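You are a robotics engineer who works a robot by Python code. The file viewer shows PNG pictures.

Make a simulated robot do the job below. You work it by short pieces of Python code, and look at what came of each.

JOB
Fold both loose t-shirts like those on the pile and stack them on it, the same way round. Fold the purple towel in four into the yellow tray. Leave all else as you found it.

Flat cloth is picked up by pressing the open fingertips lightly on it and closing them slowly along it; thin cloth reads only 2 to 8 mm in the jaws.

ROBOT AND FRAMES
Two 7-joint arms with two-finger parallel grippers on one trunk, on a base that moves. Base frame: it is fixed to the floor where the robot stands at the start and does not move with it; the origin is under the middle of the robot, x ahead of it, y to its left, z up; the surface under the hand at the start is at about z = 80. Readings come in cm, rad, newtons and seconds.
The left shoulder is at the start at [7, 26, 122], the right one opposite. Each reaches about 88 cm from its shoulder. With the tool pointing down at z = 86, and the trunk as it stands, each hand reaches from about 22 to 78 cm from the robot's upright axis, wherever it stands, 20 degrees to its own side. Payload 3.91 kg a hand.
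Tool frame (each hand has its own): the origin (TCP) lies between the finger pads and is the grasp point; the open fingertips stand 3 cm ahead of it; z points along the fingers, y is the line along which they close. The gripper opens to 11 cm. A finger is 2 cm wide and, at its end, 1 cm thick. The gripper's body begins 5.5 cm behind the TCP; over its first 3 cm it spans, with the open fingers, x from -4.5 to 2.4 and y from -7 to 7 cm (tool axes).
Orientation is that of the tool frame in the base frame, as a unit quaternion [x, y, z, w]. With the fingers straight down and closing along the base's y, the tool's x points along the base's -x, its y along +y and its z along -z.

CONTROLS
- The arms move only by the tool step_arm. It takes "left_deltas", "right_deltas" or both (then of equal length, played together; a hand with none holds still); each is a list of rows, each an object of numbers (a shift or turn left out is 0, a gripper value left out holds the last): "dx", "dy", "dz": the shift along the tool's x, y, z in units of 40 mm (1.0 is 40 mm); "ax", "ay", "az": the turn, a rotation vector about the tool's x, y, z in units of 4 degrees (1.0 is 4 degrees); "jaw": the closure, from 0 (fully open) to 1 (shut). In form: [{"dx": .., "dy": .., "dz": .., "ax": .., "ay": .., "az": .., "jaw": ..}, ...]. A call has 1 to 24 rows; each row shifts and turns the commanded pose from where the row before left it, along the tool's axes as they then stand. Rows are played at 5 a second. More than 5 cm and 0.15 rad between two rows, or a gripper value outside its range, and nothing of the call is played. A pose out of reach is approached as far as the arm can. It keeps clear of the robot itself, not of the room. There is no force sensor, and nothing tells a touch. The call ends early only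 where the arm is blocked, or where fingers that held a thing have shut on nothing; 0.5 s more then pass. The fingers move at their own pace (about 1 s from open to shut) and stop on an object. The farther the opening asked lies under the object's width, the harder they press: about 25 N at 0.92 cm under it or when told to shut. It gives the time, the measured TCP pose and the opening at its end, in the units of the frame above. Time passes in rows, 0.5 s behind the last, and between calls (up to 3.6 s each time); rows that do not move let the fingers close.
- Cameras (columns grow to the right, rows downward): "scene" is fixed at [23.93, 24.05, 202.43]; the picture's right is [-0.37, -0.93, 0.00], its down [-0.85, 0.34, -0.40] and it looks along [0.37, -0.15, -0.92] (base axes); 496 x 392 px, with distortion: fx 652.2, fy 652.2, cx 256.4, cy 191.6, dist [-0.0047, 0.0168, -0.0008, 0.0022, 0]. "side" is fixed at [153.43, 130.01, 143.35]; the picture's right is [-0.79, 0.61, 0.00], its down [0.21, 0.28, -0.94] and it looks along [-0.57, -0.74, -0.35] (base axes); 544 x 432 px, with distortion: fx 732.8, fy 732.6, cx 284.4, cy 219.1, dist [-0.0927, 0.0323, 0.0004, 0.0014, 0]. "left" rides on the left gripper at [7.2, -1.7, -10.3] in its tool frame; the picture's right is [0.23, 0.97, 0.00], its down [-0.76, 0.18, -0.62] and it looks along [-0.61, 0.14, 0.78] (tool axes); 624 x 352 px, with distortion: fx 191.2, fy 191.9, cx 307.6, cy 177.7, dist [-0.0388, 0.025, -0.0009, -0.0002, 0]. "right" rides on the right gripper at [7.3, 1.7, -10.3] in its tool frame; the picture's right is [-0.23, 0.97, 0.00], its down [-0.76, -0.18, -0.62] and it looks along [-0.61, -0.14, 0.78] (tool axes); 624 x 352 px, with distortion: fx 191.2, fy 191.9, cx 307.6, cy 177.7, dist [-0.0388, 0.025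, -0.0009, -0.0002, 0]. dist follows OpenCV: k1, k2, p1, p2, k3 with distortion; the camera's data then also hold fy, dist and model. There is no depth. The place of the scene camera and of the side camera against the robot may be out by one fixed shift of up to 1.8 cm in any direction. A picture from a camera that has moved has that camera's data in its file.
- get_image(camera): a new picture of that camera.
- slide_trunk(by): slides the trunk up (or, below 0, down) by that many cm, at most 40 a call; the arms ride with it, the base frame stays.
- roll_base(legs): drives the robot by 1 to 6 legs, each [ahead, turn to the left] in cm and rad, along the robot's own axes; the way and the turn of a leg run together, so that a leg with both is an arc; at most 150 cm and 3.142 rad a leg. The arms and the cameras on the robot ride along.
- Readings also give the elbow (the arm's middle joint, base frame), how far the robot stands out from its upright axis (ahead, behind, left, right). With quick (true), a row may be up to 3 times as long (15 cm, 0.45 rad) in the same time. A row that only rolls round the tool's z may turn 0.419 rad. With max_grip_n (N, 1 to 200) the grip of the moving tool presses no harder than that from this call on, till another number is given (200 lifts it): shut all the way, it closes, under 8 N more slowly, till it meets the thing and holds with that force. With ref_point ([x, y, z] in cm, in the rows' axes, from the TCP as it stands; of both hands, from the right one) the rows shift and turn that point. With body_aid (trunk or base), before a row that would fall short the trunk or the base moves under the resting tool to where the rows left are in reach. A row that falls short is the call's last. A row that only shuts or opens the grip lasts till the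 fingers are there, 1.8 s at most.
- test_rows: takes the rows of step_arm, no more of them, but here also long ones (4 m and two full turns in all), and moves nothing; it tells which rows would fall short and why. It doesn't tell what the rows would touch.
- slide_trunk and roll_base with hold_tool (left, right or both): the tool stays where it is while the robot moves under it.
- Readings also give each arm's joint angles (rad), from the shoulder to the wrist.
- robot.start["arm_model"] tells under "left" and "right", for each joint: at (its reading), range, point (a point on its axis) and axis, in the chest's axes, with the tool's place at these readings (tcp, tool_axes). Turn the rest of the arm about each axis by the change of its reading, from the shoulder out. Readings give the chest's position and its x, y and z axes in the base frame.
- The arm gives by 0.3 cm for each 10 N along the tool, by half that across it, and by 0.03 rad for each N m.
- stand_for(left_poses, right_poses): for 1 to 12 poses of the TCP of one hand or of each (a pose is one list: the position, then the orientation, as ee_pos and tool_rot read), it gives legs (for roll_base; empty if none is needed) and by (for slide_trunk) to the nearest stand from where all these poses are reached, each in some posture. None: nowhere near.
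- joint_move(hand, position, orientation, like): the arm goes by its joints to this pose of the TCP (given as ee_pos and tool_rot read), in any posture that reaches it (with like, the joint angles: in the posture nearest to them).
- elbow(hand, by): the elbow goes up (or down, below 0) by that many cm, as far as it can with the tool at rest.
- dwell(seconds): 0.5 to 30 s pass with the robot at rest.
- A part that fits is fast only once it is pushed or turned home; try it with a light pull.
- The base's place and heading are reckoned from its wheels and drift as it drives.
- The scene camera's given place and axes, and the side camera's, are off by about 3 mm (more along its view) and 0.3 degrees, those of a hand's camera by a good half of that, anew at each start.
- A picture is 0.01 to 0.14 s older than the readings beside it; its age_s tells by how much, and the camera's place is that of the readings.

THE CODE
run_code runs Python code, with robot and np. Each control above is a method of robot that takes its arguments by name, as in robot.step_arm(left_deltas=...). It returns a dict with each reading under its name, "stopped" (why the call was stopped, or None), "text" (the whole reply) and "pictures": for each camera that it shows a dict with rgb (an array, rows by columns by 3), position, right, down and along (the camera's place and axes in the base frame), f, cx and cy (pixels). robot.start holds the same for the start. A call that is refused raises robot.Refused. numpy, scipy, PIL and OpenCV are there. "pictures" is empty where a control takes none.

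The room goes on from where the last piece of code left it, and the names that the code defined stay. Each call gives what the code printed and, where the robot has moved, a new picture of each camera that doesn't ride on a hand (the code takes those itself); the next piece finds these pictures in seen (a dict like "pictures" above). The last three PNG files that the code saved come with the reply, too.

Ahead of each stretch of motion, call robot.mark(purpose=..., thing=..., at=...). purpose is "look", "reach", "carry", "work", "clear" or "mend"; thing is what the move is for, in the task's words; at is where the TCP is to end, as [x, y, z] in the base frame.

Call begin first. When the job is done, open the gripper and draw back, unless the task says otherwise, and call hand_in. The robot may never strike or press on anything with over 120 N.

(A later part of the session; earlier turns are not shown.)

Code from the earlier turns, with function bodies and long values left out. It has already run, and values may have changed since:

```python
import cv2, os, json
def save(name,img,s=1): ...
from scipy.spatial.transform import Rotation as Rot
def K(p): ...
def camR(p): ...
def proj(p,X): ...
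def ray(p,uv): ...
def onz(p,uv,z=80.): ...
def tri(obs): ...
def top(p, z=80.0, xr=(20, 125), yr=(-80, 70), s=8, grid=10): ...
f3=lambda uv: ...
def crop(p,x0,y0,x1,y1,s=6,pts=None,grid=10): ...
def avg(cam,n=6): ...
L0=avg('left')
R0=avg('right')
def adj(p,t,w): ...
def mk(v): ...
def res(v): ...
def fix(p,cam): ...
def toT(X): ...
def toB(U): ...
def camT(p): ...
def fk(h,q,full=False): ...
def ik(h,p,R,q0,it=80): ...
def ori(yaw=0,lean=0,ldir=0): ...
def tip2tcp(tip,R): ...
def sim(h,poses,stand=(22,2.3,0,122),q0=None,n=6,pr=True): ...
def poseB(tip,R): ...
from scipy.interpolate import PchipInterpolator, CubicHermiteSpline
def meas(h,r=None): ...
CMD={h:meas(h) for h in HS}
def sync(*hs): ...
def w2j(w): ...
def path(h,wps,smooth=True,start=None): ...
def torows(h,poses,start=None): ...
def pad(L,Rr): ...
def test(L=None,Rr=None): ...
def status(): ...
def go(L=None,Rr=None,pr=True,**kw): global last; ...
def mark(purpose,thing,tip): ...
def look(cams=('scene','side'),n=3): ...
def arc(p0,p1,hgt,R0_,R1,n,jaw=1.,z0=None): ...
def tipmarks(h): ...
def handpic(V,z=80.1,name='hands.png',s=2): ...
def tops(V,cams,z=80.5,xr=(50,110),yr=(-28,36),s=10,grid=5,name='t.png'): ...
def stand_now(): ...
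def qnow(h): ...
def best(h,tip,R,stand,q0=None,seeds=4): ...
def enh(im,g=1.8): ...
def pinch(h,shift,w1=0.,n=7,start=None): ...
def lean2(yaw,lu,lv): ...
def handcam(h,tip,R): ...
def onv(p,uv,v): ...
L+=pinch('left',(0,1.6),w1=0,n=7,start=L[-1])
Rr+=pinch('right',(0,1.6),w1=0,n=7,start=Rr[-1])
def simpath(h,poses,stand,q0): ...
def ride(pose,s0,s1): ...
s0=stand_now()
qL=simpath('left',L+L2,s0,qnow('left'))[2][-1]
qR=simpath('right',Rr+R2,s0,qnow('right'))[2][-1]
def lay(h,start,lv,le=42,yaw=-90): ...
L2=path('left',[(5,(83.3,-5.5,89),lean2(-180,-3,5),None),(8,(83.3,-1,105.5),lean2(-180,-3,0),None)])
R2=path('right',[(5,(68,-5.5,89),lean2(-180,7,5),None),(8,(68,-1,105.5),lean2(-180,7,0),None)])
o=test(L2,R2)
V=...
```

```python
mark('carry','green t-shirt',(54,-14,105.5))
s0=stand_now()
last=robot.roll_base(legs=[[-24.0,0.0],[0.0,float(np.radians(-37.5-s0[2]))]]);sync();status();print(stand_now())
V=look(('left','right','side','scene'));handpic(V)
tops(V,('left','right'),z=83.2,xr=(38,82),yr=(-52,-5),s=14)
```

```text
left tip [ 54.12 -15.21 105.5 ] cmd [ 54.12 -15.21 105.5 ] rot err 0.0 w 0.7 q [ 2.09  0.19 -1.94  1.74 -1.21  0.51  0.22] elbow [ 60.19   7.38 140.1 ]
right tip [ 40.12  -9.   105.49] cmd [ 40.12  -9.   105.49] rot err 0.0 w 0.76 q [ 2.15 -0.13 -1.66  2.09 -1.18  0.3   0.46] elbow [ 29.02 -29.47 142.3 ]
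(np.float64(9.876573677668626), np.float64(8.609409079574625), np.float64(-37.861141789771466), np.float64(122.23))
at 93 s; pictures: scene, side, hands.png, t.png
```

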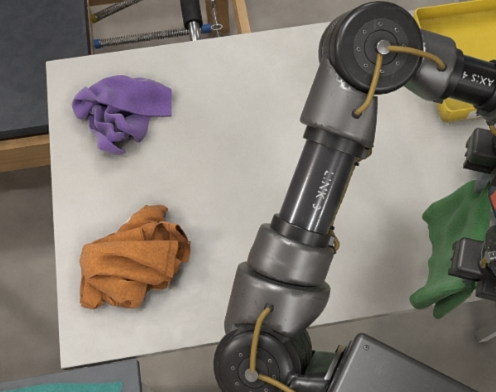

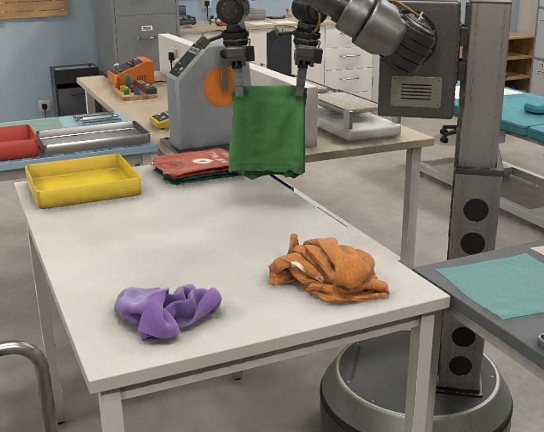

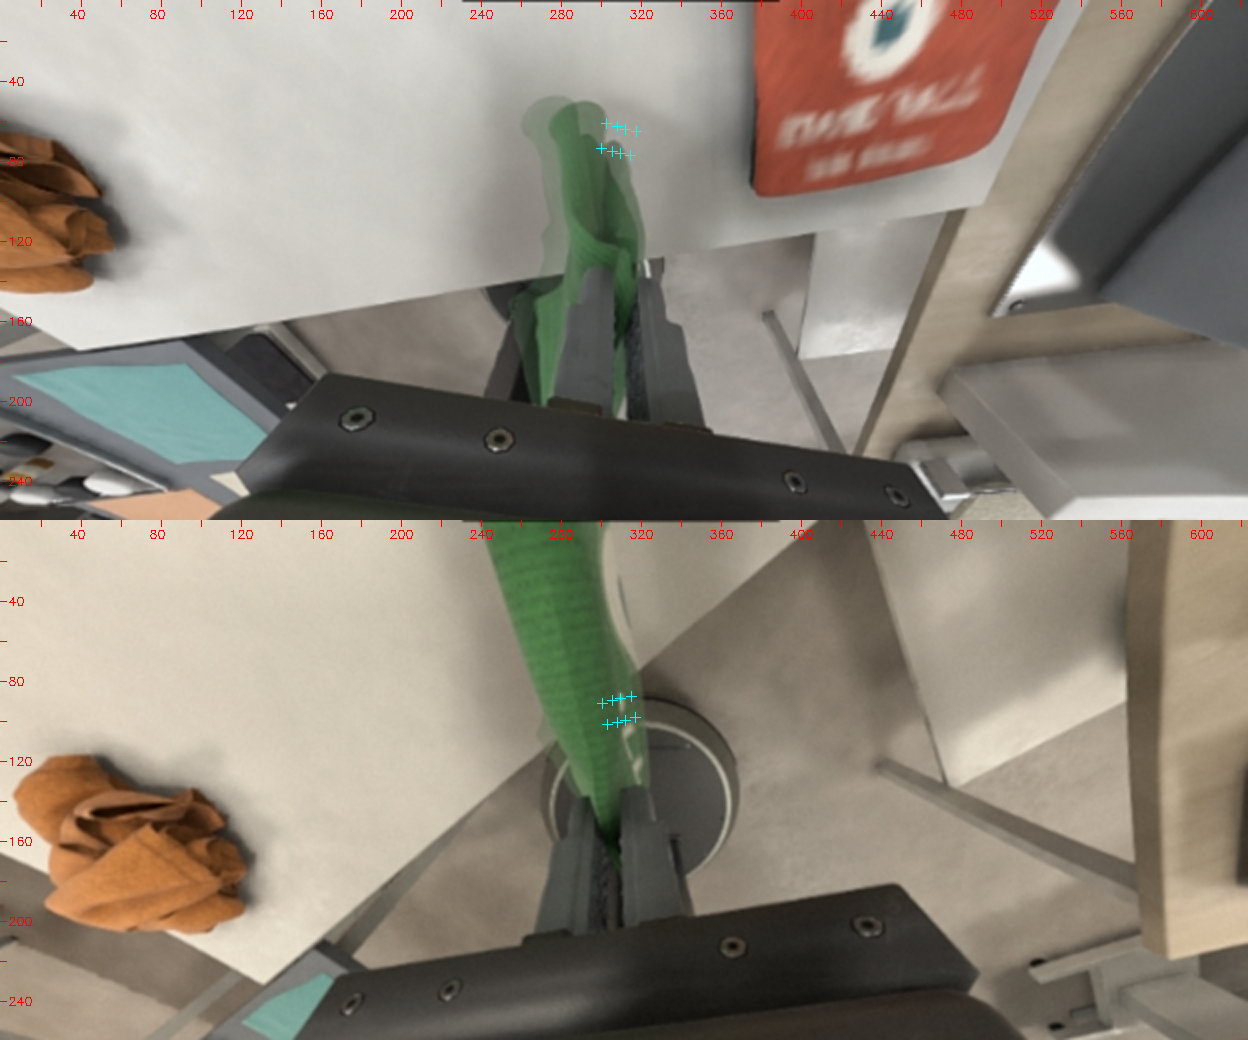

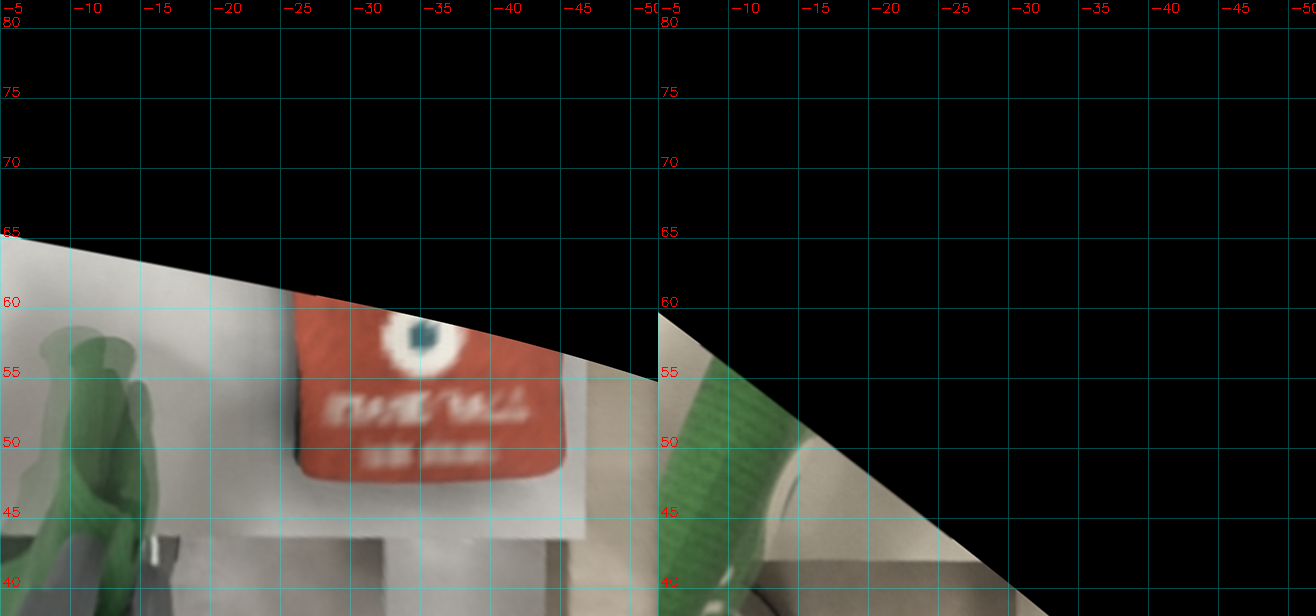

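```python
def pairR(yaw,a,b):
    M=Rot.from_euler('z',yaw,degrees=True).as_matrix();d=M@np.array([-a,b,0.])
    return lean2(yaw,d[0],d[1])
def pairpath(wps):
    """wps rows: (n, cu,cv,cz, yaw, sep, aL,aR,b); first is the start"""
    W=np.array(wps,float);ts=np.cumsum(W[:,0]);Y=W[:,1:]
    d=PchipInterpolator(ts,Y).derivative()(ts);d[0]*=0.5;d[-1]*=0.4
    Z=CubicHermiteSpline(ts,Y,d)(np.arange(ts[0]+1,ts[-1]+1));L=[];Rr=[]
    for cu,cv,cz,yaw,sep,aL,aR,b in Z:
        x=Rot.from_euler('z',yaw,degrees=True).apply([-1,0,0]);c=np.array([cu,cv,cz])
        L.append((c+x*sep/2,pairR(yaw,aL,b),1.));Rr.append((c-x*sep/2,pairR(yaw,aR,b),1.))
    return L,Rr
c0=(CMD['left'][0]+CMD['right'][0])/2;dx=CMD['left'][0]-CMD['right'][0];yaw0=np.degrees(np.arctan2(dx[1],dx[0]))-180
print(c0,yaw0)
W1=[(0,*c0,yaw0,15.3,-3,7,0),(11,59,-20,107.5,-148,15.3,-6,4,15),(12,72,-35.3,107.2,-90,15.3,-13,-4,32)]
W2=[(0,)+W1[-1][1:],(4,65,-35.3,104,-90,15.3,-14,-5,35),(4,57,-35.3,97.5,-90,15.3,-15,-6,38),(4,52,-35.3,90,-90,15.3,-16,-7,40),(3,50.2,-35.3,85.3,-90,15.3,-17,-7,40)]
L,Rr=pairpath(W1);L2,R2=pairpath(W2)
o=test(L,Rr);o2=test(L+L2,Rr+R2)
print(simpath('right',Rr+R2,stand_now(),qnow('right'))[1][::4])
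```

```text
[ 47.12 -12.11 105.5 ] -203.9445416946894
left rows 23 max step [1.35 0.11]
right rows 23 max step [2.69 0.1 ]
every row is in reach
left rows 38 max step [2.78 0.11]
right rows 38 max step [2.78 0.1 ]
every row is in reach
[[ 28.81 -29.18 142.47]
 [ 27.82 -30.19 143.19]
 [ 27.28 -30.64 143.6 ]
 [ 27.54 -31.37 142.75]
 [ 28.65 -32.64 140.04]
 [ 30.82 -33.22 135.13]
 [ 28.95 -36.28 135.13]
 [ 22.91 -42.42 136.47]
 [ 19.75 -46.44 132.95]
 [ 18.99 -48.31 127.54]]
at 93 s; pictures: scene, side
```

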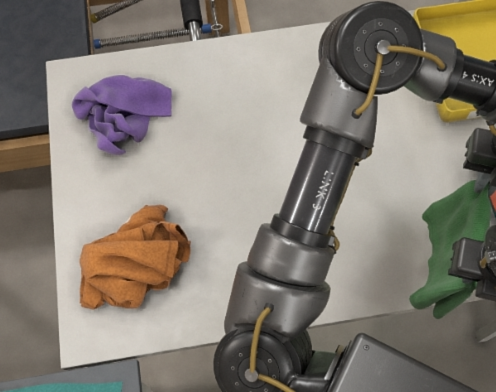

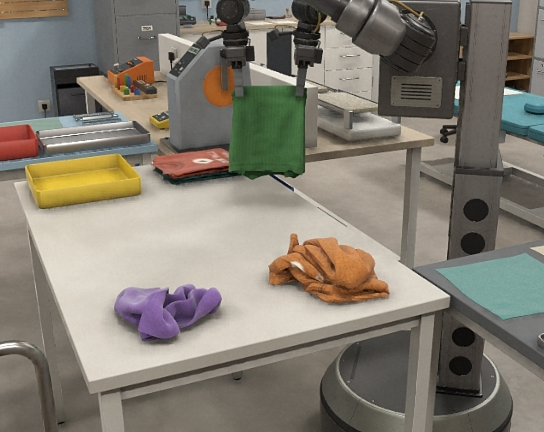

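```python
VO=[V]
mark('carry','green t-shirt',L[-1][0])
go(L,Rr)
V=look(('left','right','side'),n=1);handpic(V)
save('b.png',enh(crop(V['side'],110,40,300,210,5),1.4))
```

```text
left tip [ 71.85 -27.73 107.18] cmd [ 72.   -27.65 107.2 ] rot err 0.1 w 0.68 q [ 1.97  0.03 -1.98  1.25 -1.27 -0.1   1.87] elbow [ 58.24   1.23 135.7 ]
right tip [ 72.01 -43.01 107.24] cmd [ 72.   -42.95 107.2 ] rot err 0.3 w 0.72 q [ 1.88 -0.13 -2.34  0.63 -0.64  0.58 -2.61] elbow [ 32.21 -33.39 131.5 ]
at 99 s; pictures: scene, side, hands.png, b.png
```

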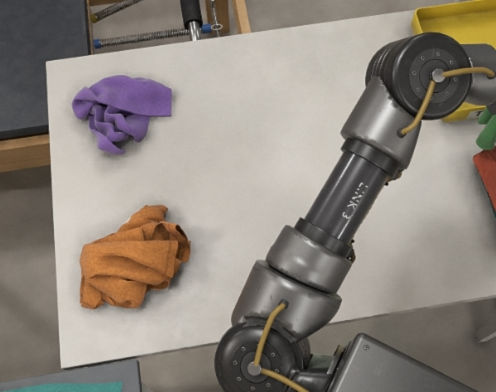

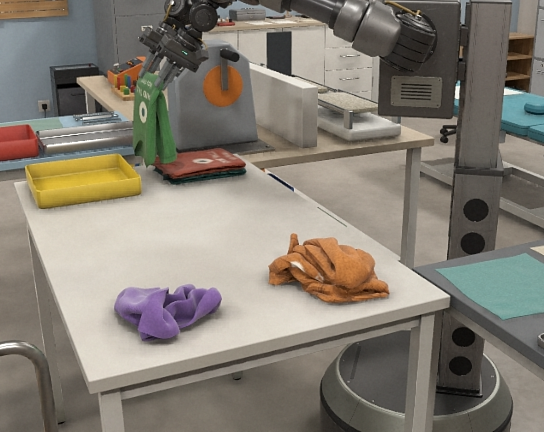

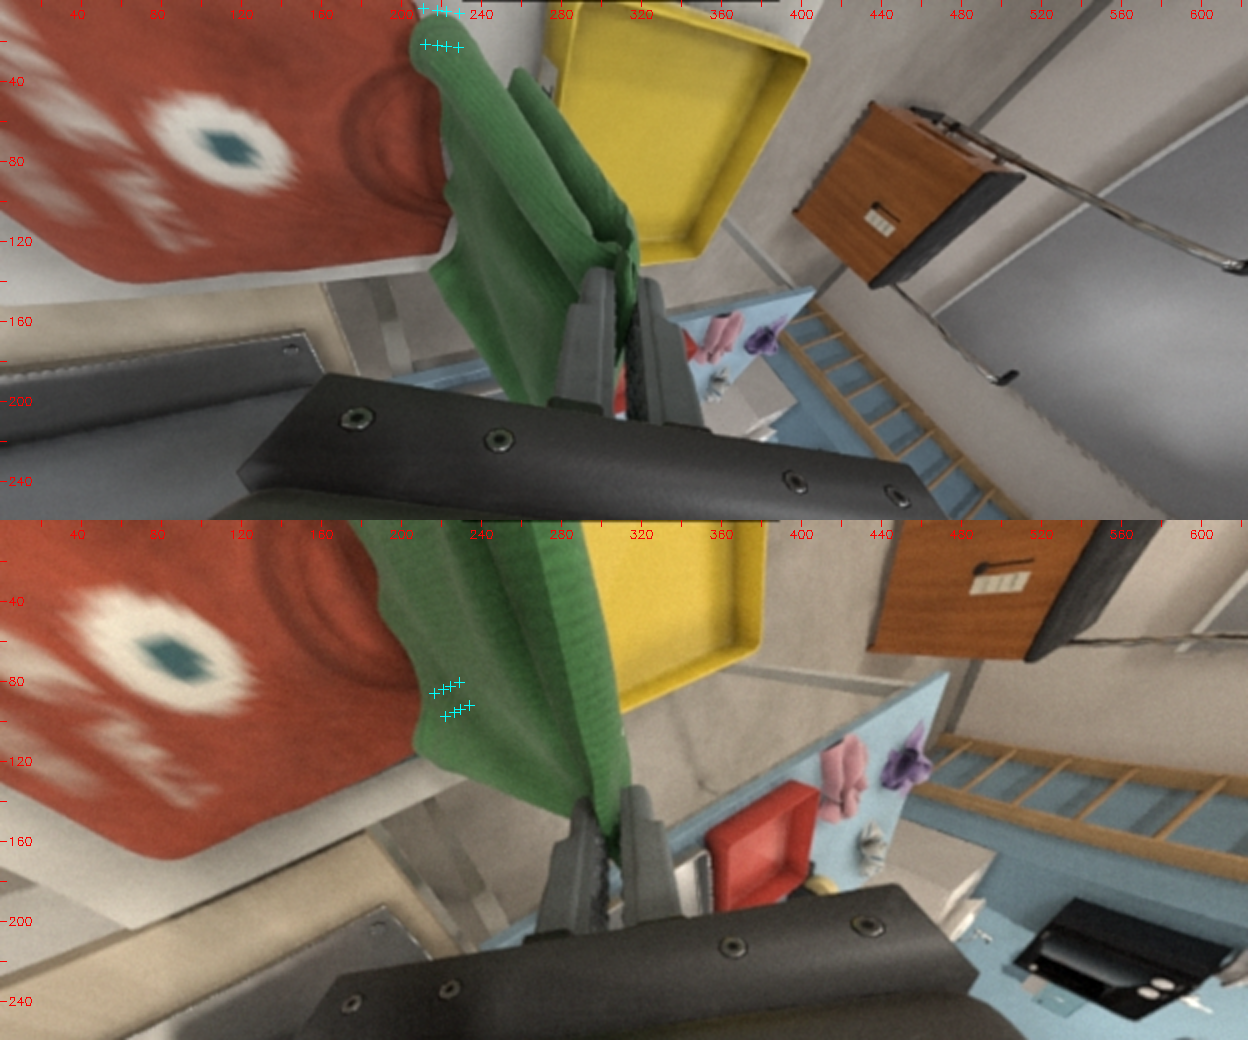

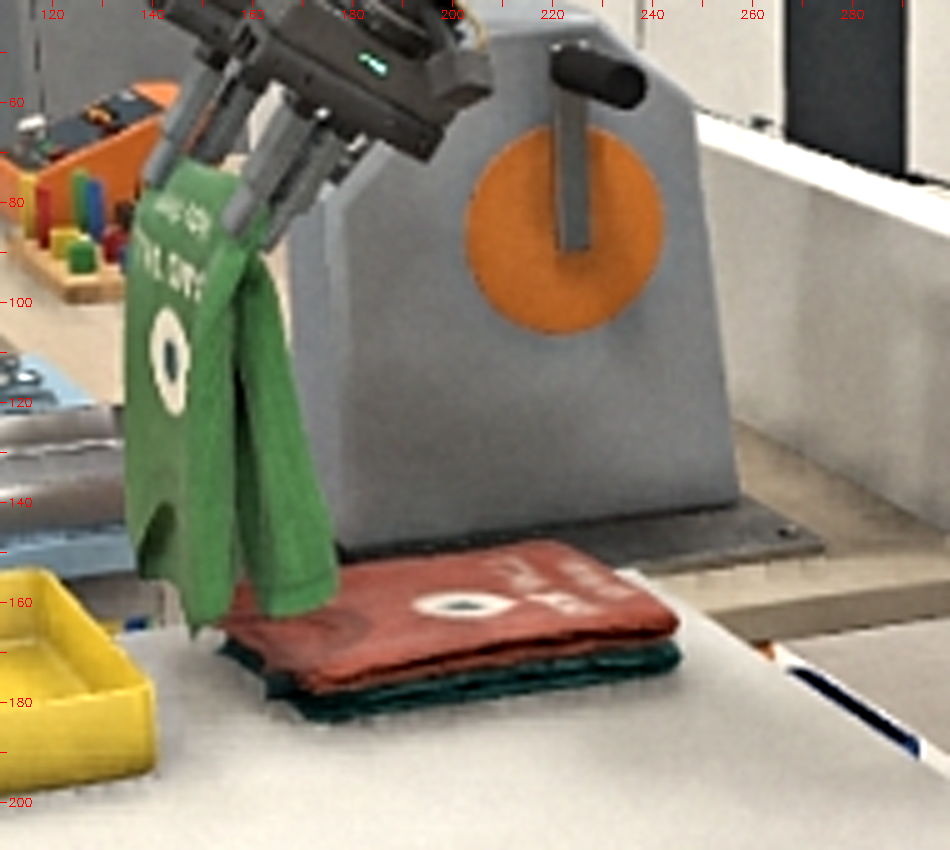

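```python
V=look(('left','right','side','scene'),n=2)
g=[(u,-26,z) for u in (66,70,74,78) for z in (83.3,86)]
save('b.png',enh(crop(V['side'],110,110,230,200,9,proj(V['side'],g)),1.3))
tops(V,('left','right'),z=85.5,xr=(55,85),yr=(-50,-20),s=20,grid=2)
```

```text
at 100 s; pictures: b.png, t.png
```

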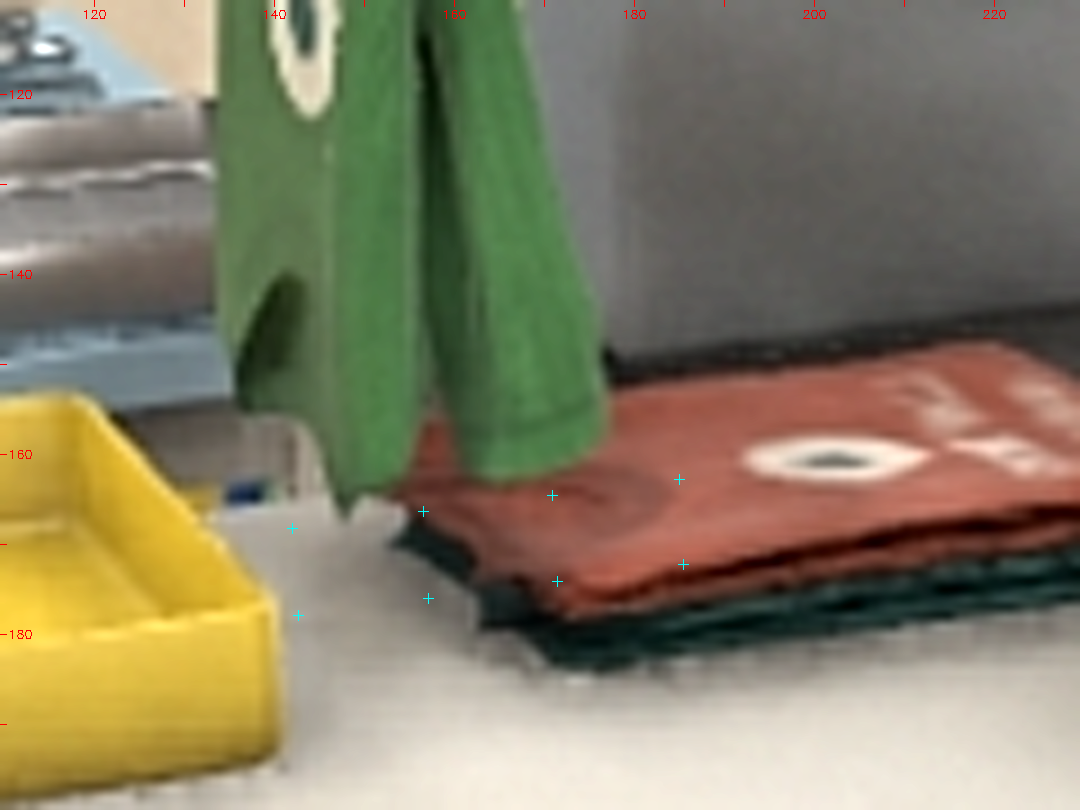

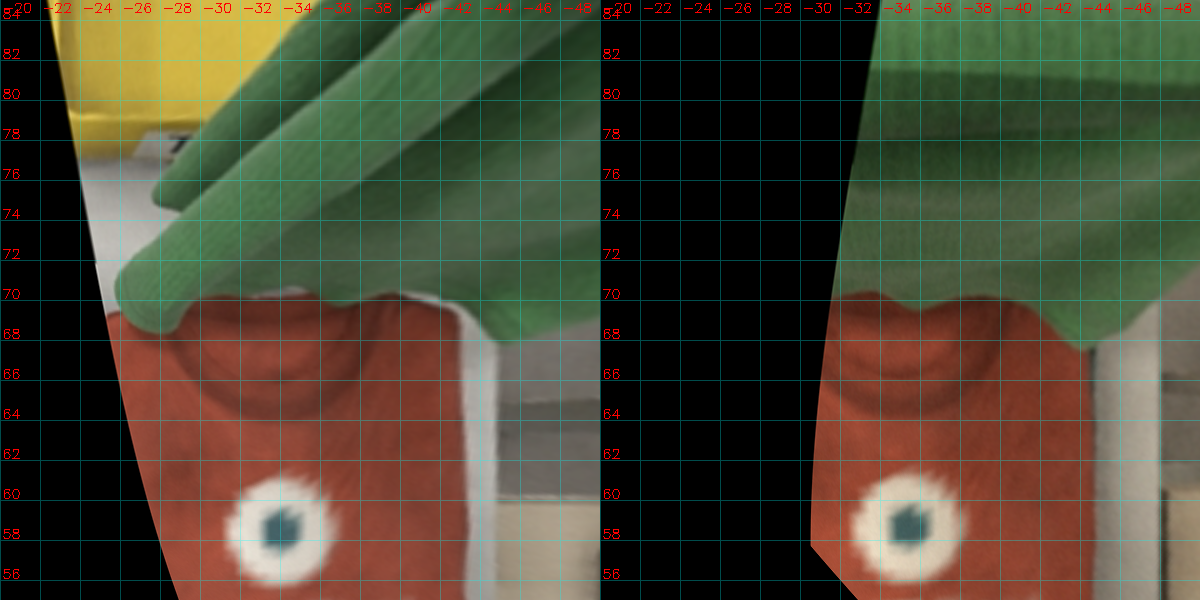

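```python
W2=[(0,)+W1[-1][1:],(4,74,-35.2,104.4,-90,15.3,-13,-4,33),(3,68.7,-35.2,103.6,-90,15.3,-13,-4,34),(3,63,-35.2,100.7,-90,15.3,-14,-5,35),(4,56,-35.2,95.2,-90,15.3,-15,-6,38),(4,51.6,-35.2,89.3,-90,15.3,-16,-7,40),(4,50.0,-35.2,85.5,-90,15.3,-17,-7,40)]
L2,R2=pairpath(W2)
o=test(L2,R2)
if 'every row' in o['text']:
    mark('carry','green t-shirt',L2[-1][0])
    go(L2,R2)
    V=look(('left','right','side'),n=2);handpic(V)
    save('b.png',enh(crop(V['side'],130,110,290,200,8),1.3))
    tops(V,('left','right','side'),z=85.3,xr=(42,80),yr=(-52,-18),s=14,grid=5)
```

```text
left rows 22 max step [2.37 0.01]
right rows 22 max step [2.37 0.01]
every row is in reach
left tip [ 49.99 -27.63  85.56] cmd [ 50.   -27.55  85.5 ] rot err 0.3 w 0.68 q [ 1.58 -0.41 -2.15  1.49 -1.46 -0.55  2.7 ] elbow [ 47.15 -10.04 121.1 ]
right tip [ 49.98 -42.94  85.56] cmd [ 50.   -42.85  85.5 ] rot err 0.3 w 0.72 q [ 1.66  0.53 -2.29  1.78 -0.3  -0.49 -2.76] elbow [ 15.82 -50.91 123.3 ]
at 105 s; pictures: scene, side, hands.png, b.png, t.png
```

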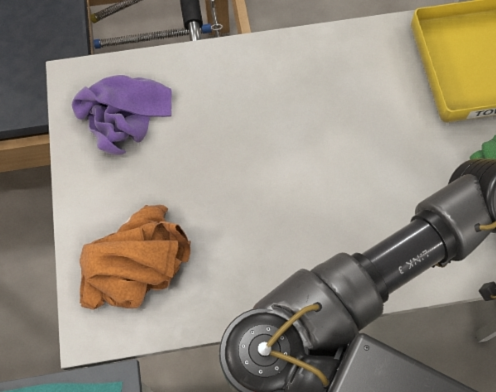

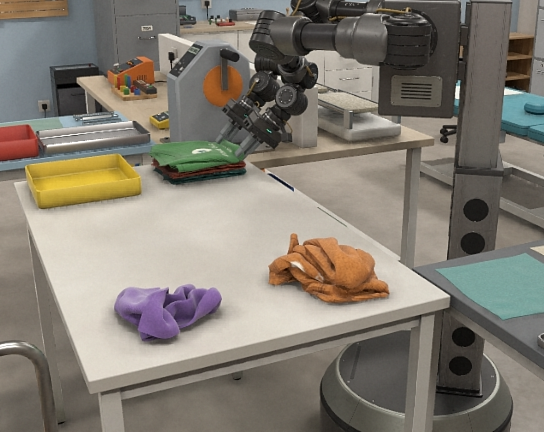

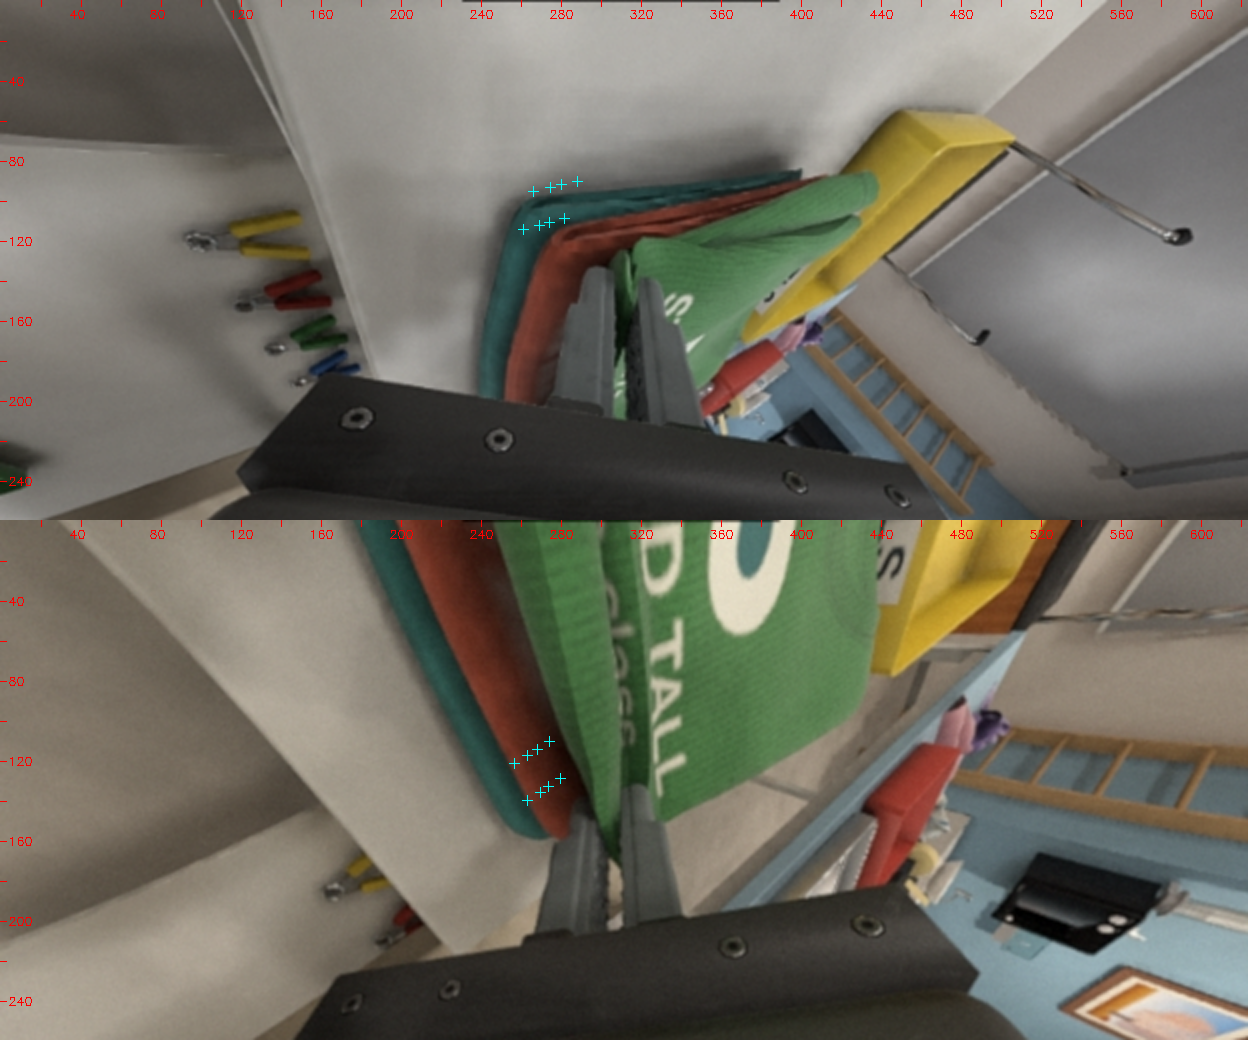

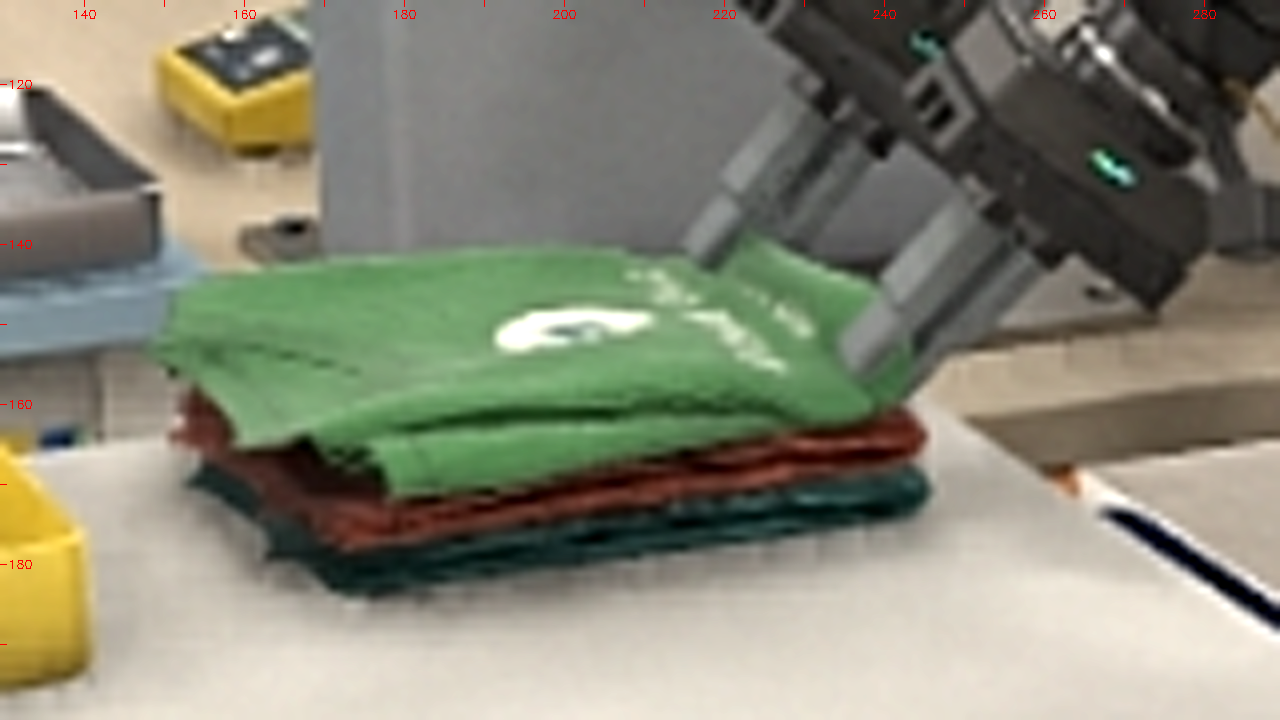

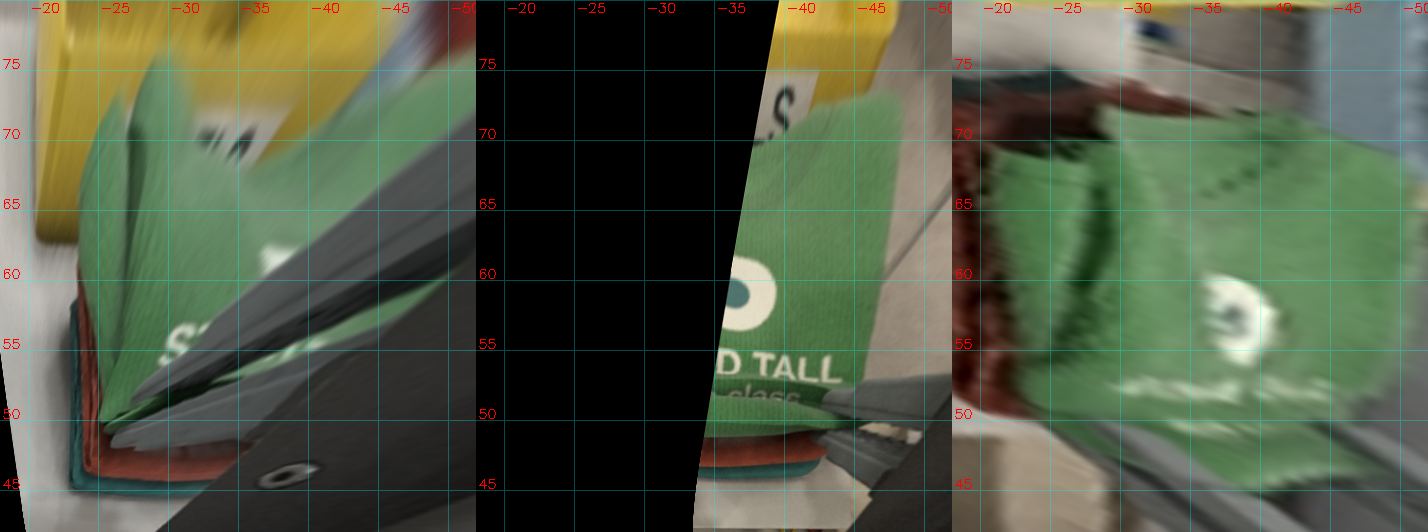

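```python
def retreat(h,w,d1,d2,up=(0,0,0)):
    p,R=CMD[h];z=R[:,2]
    return path(h,[(2,p-z*0.2+[0,0,0.1],None,2.2),(3,p-z*d1+[0,0,0.2],None,w),(4,p-z*d2+np.array(up),None,None)])
L=retreat('left',4,3,8,(1,0,2));Rr=retreat('right',4,3,8,(1,0,2))
o=test(L,Rr)
if 'every row' in o['text']:
    mark('clear','green t-shirt',L[-1][0])
    go(L,Rr)
    V=look(('left','right','side','scene'),n=4);handpic(V)
    save('b.png',enh(crop(V['side'],130,110,290,200,8),1.3))
    tops(V,('left','right','side'),z=86,xr=(42,80),yr=(-52,-18),s=14,grid=5)
```

```text
left rows 9 max step [1.82 0.  ]
right rows 9 max step [1.83 0.  ]
left hand would fall short: row 3, 4, 5, 7 (row 3: joint 2, 5 at its end (1 is at the shoulder); short by 0.6 cm and 0.0 rad; the last pose is in reach with the trunk moved by 10.0 cm; with body_aid the robot looks for a place from which the rows are in reach)
at 105 s; pictures: scene, side
```

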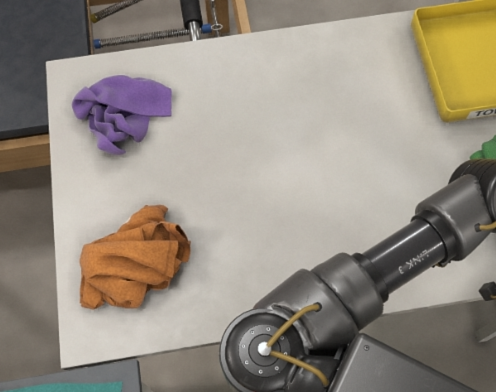

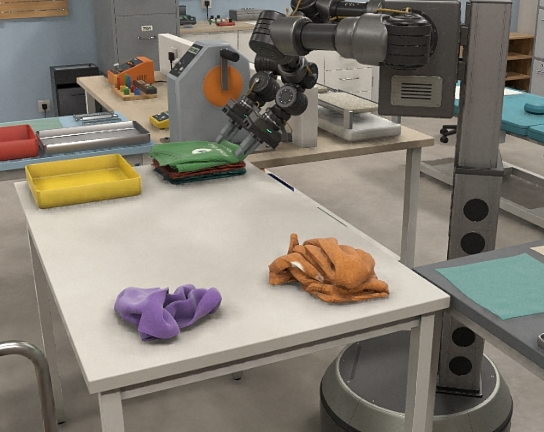

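```python
p,R=CMD['left']
L=path('left',[(2,p+[0,0.15,0.15],None,2.2),(3,p+[-1.4,2.5,1.6],None,4),(4,p+[-2.5,8,7],lean2(-95,32,-14),None)])
Rr=retreat('right',4,3,8,(1,0,2))
o=test(L,Rr)
if 'every row' in o['text']:
    mark('clear','green t-shirt',L[-1][0])
    go(L,Rr)
    V=look(('left','right','side','scene'),n=4);handpic(V)
    save('b.png',enh(crop(V['side'],130,110,290,200,8),1.3))
    tops(V,('left','right','side'),z=86,xr=(42,80),yr=(-52,-18),s=14,grid=5)
```

```text
left rows 9 max step [2.38 0.04]
right rows 9 max step [1.83 0.  ]
left hand would fall short: row 4 (row 4: joint 2, 5 at its end (1 is at the shoulder); short by 1.3 cm and 0.0 rad; another posture of the arm reaches the last pose; with body_aid the robot looks for a place from which the rows are in reach)
at 105 s; pictures: scene, side
```

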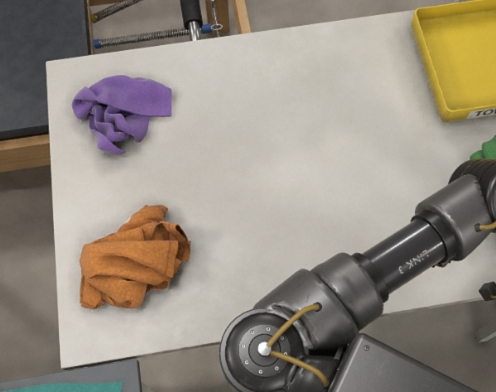

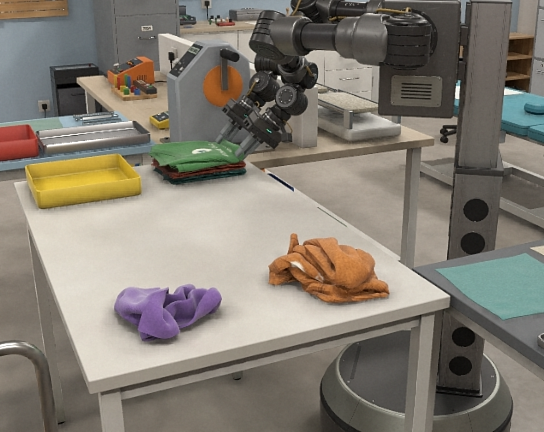

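```python
L=path('left',[(2,p+[0.05,0.1,0.1],lean2(-90,38,-16.5),2.2),(3,p+[-0.8,2.6,1.3],lean2(-92,31,-14),4),(4,p+[-1.5,8,7],lean2(-100,18,-10),None)])
o=test(L,Rr)
if 'every row' in o['text']:
    mark('clear','green t-shirt',L[-1][0])
    go(L,Rr)
    V=look(('left','right','side','scene'),n=4);handpic(V)
    save('b.png',enh(crop(V['side'],130,110,290,200,8),1.3))
    tops(V,('left','right','side'),z=86,xr=(42,80),yr=(-52,-18),s=14,grid=5)
```

```text
left rows 9 max step [2.42 0.07]
right rows 9 max step [1.83 0.  ]
every row is in reach
left tip [ 48.34 -19.67  92.47] cmd [ 48.5  -19.55  92.5 ] rot err 0.2 w 4.02 q [ 1.88 -0.11 -2.02  1.94 -1.22 -0.17  2.51] elbow [ 55.49  -3.14 132.3 ]
right tip [ 45.86 -42.13  93.59] cmd [ 45.87 -41.95  93.57] rot err 0.2 w 4.02 q [ 1.83  0.65 -2.22  2.04 -0.51 -0.51 -2.65] elbow [ 10.9  -52.28 128.6 ]
at 108 s; pictures: scene, side, hands.png, b.png, t.png
```

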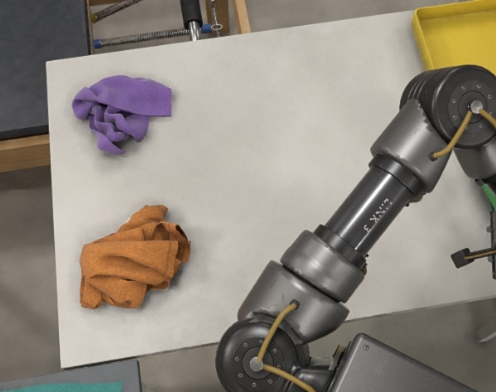

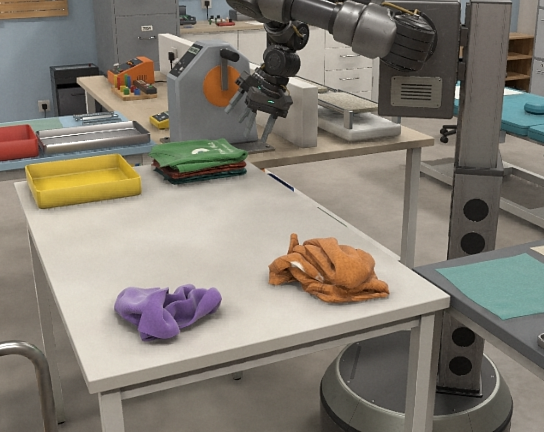

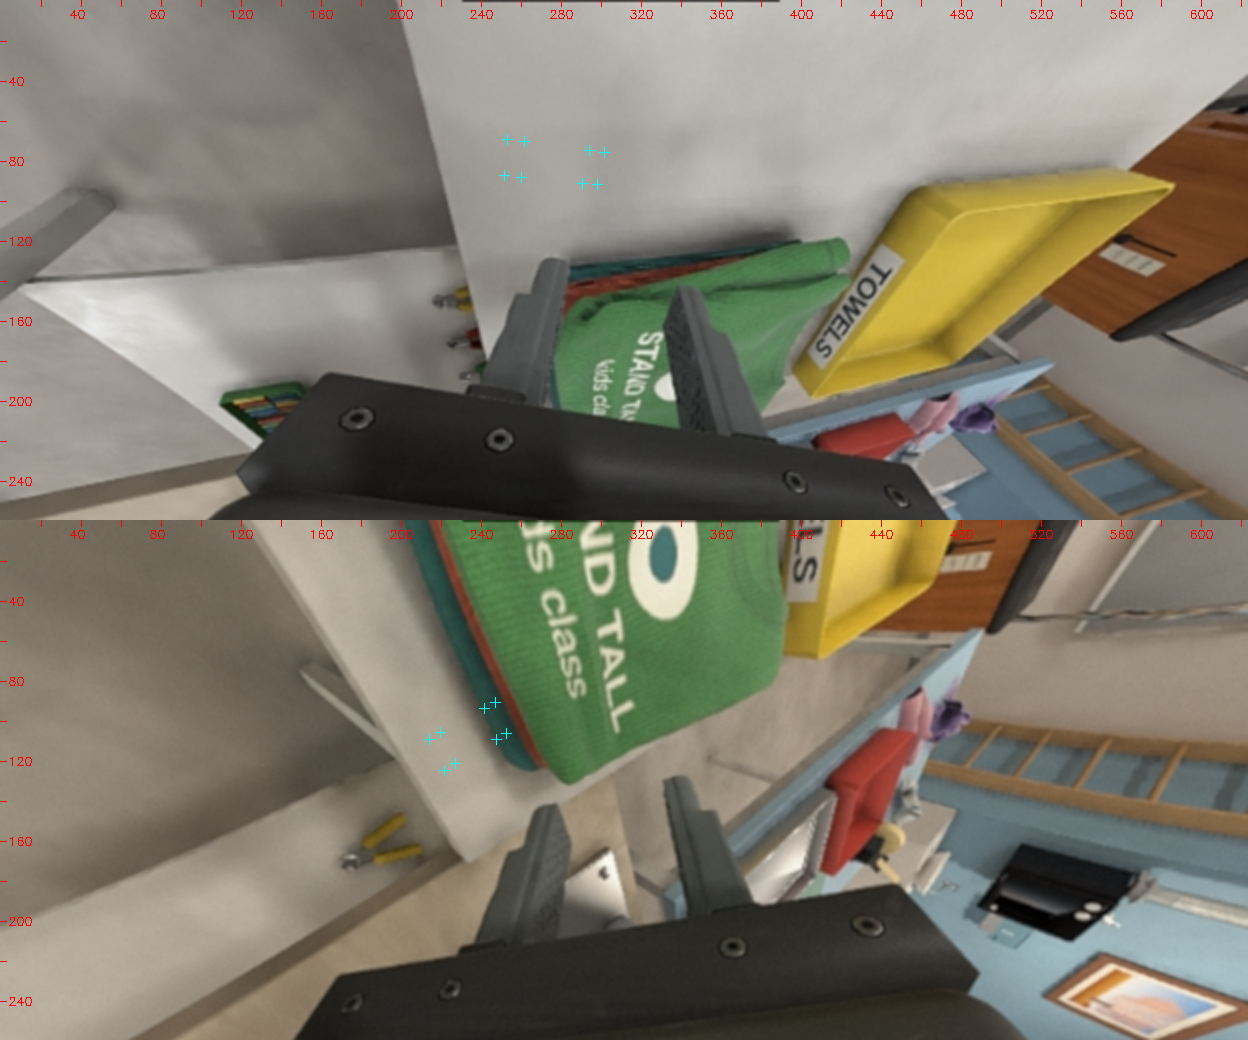

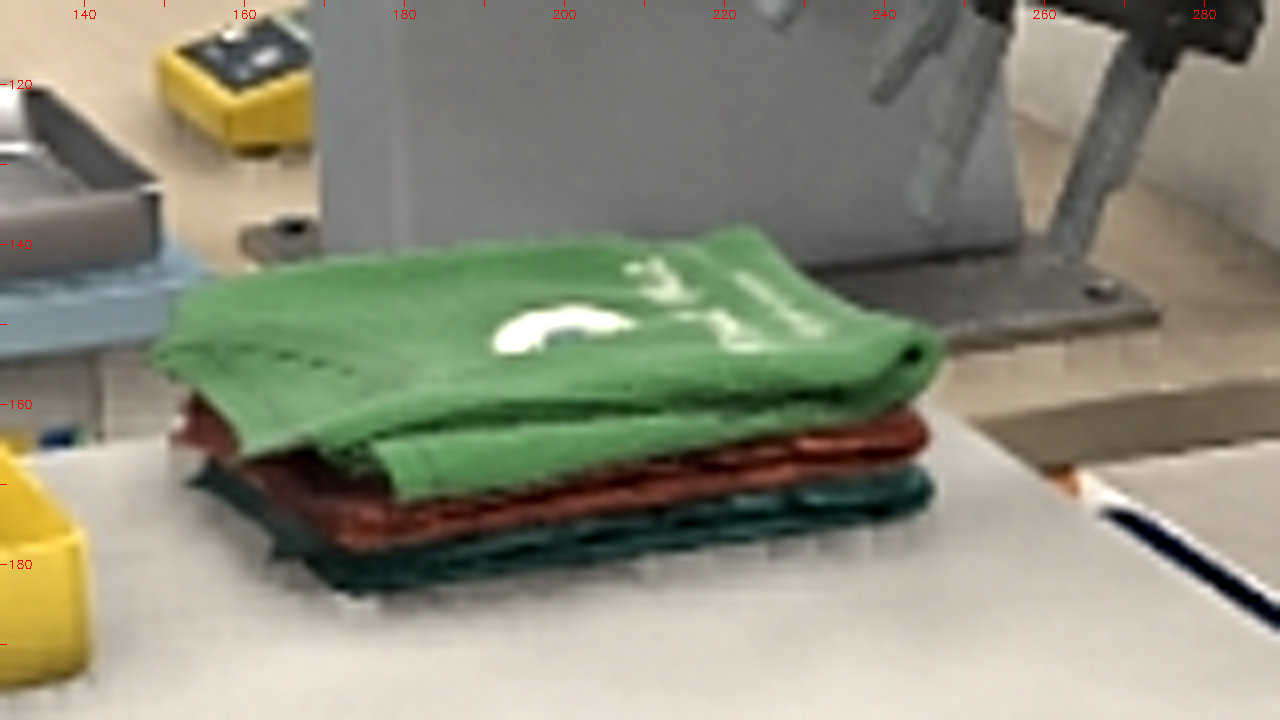

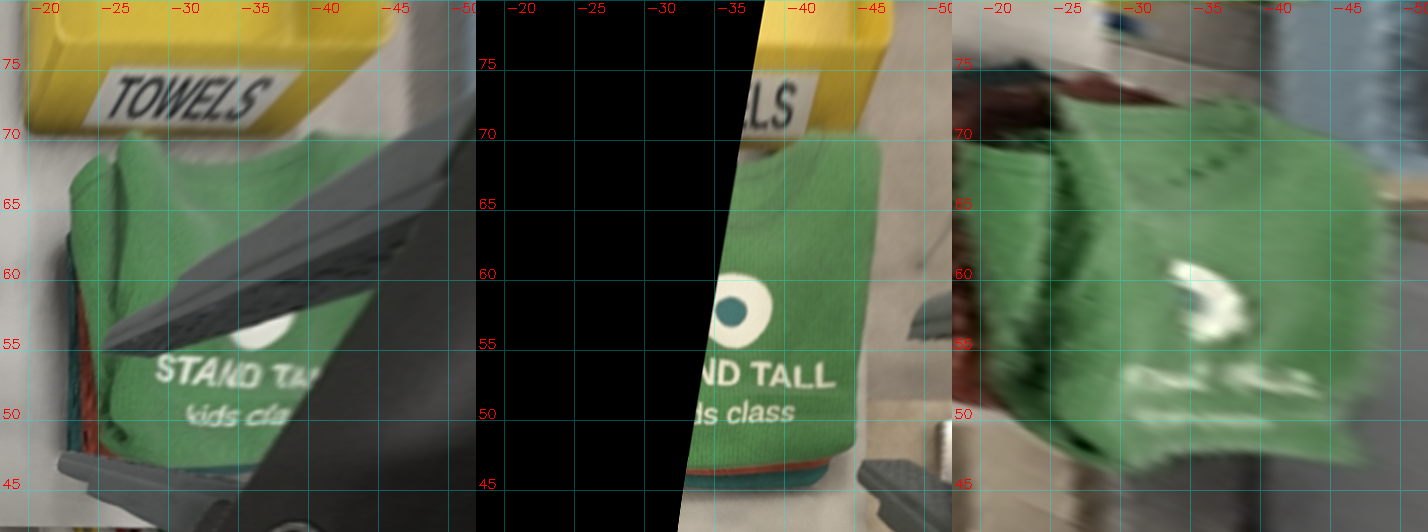

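```python
V=look(('side','scene'),n=12);VO.append(V)
def sharp(im,a=1.0,s=3):
    f=im.astype(float);return np.clip(f+a*(f-cv2.GaussianBlur(f,(0,0),s)),0,255).astype(np.uint8)
save('a.png',sharp(crop(V['scene'],65,190,205,325,8),1.0,8))
save('b.png',sharp(crop(V['side'],258,222,400,315,9),1.0,8))
save('c.png',np.vstack([sharp(crop(L0,215,140,345,215,7),0.8,7),sharp(crop(R0,470,150,600,250,7),0.8,7)]))
```

```text
at 108 s; pictures: a.png, b.png, c.png
```

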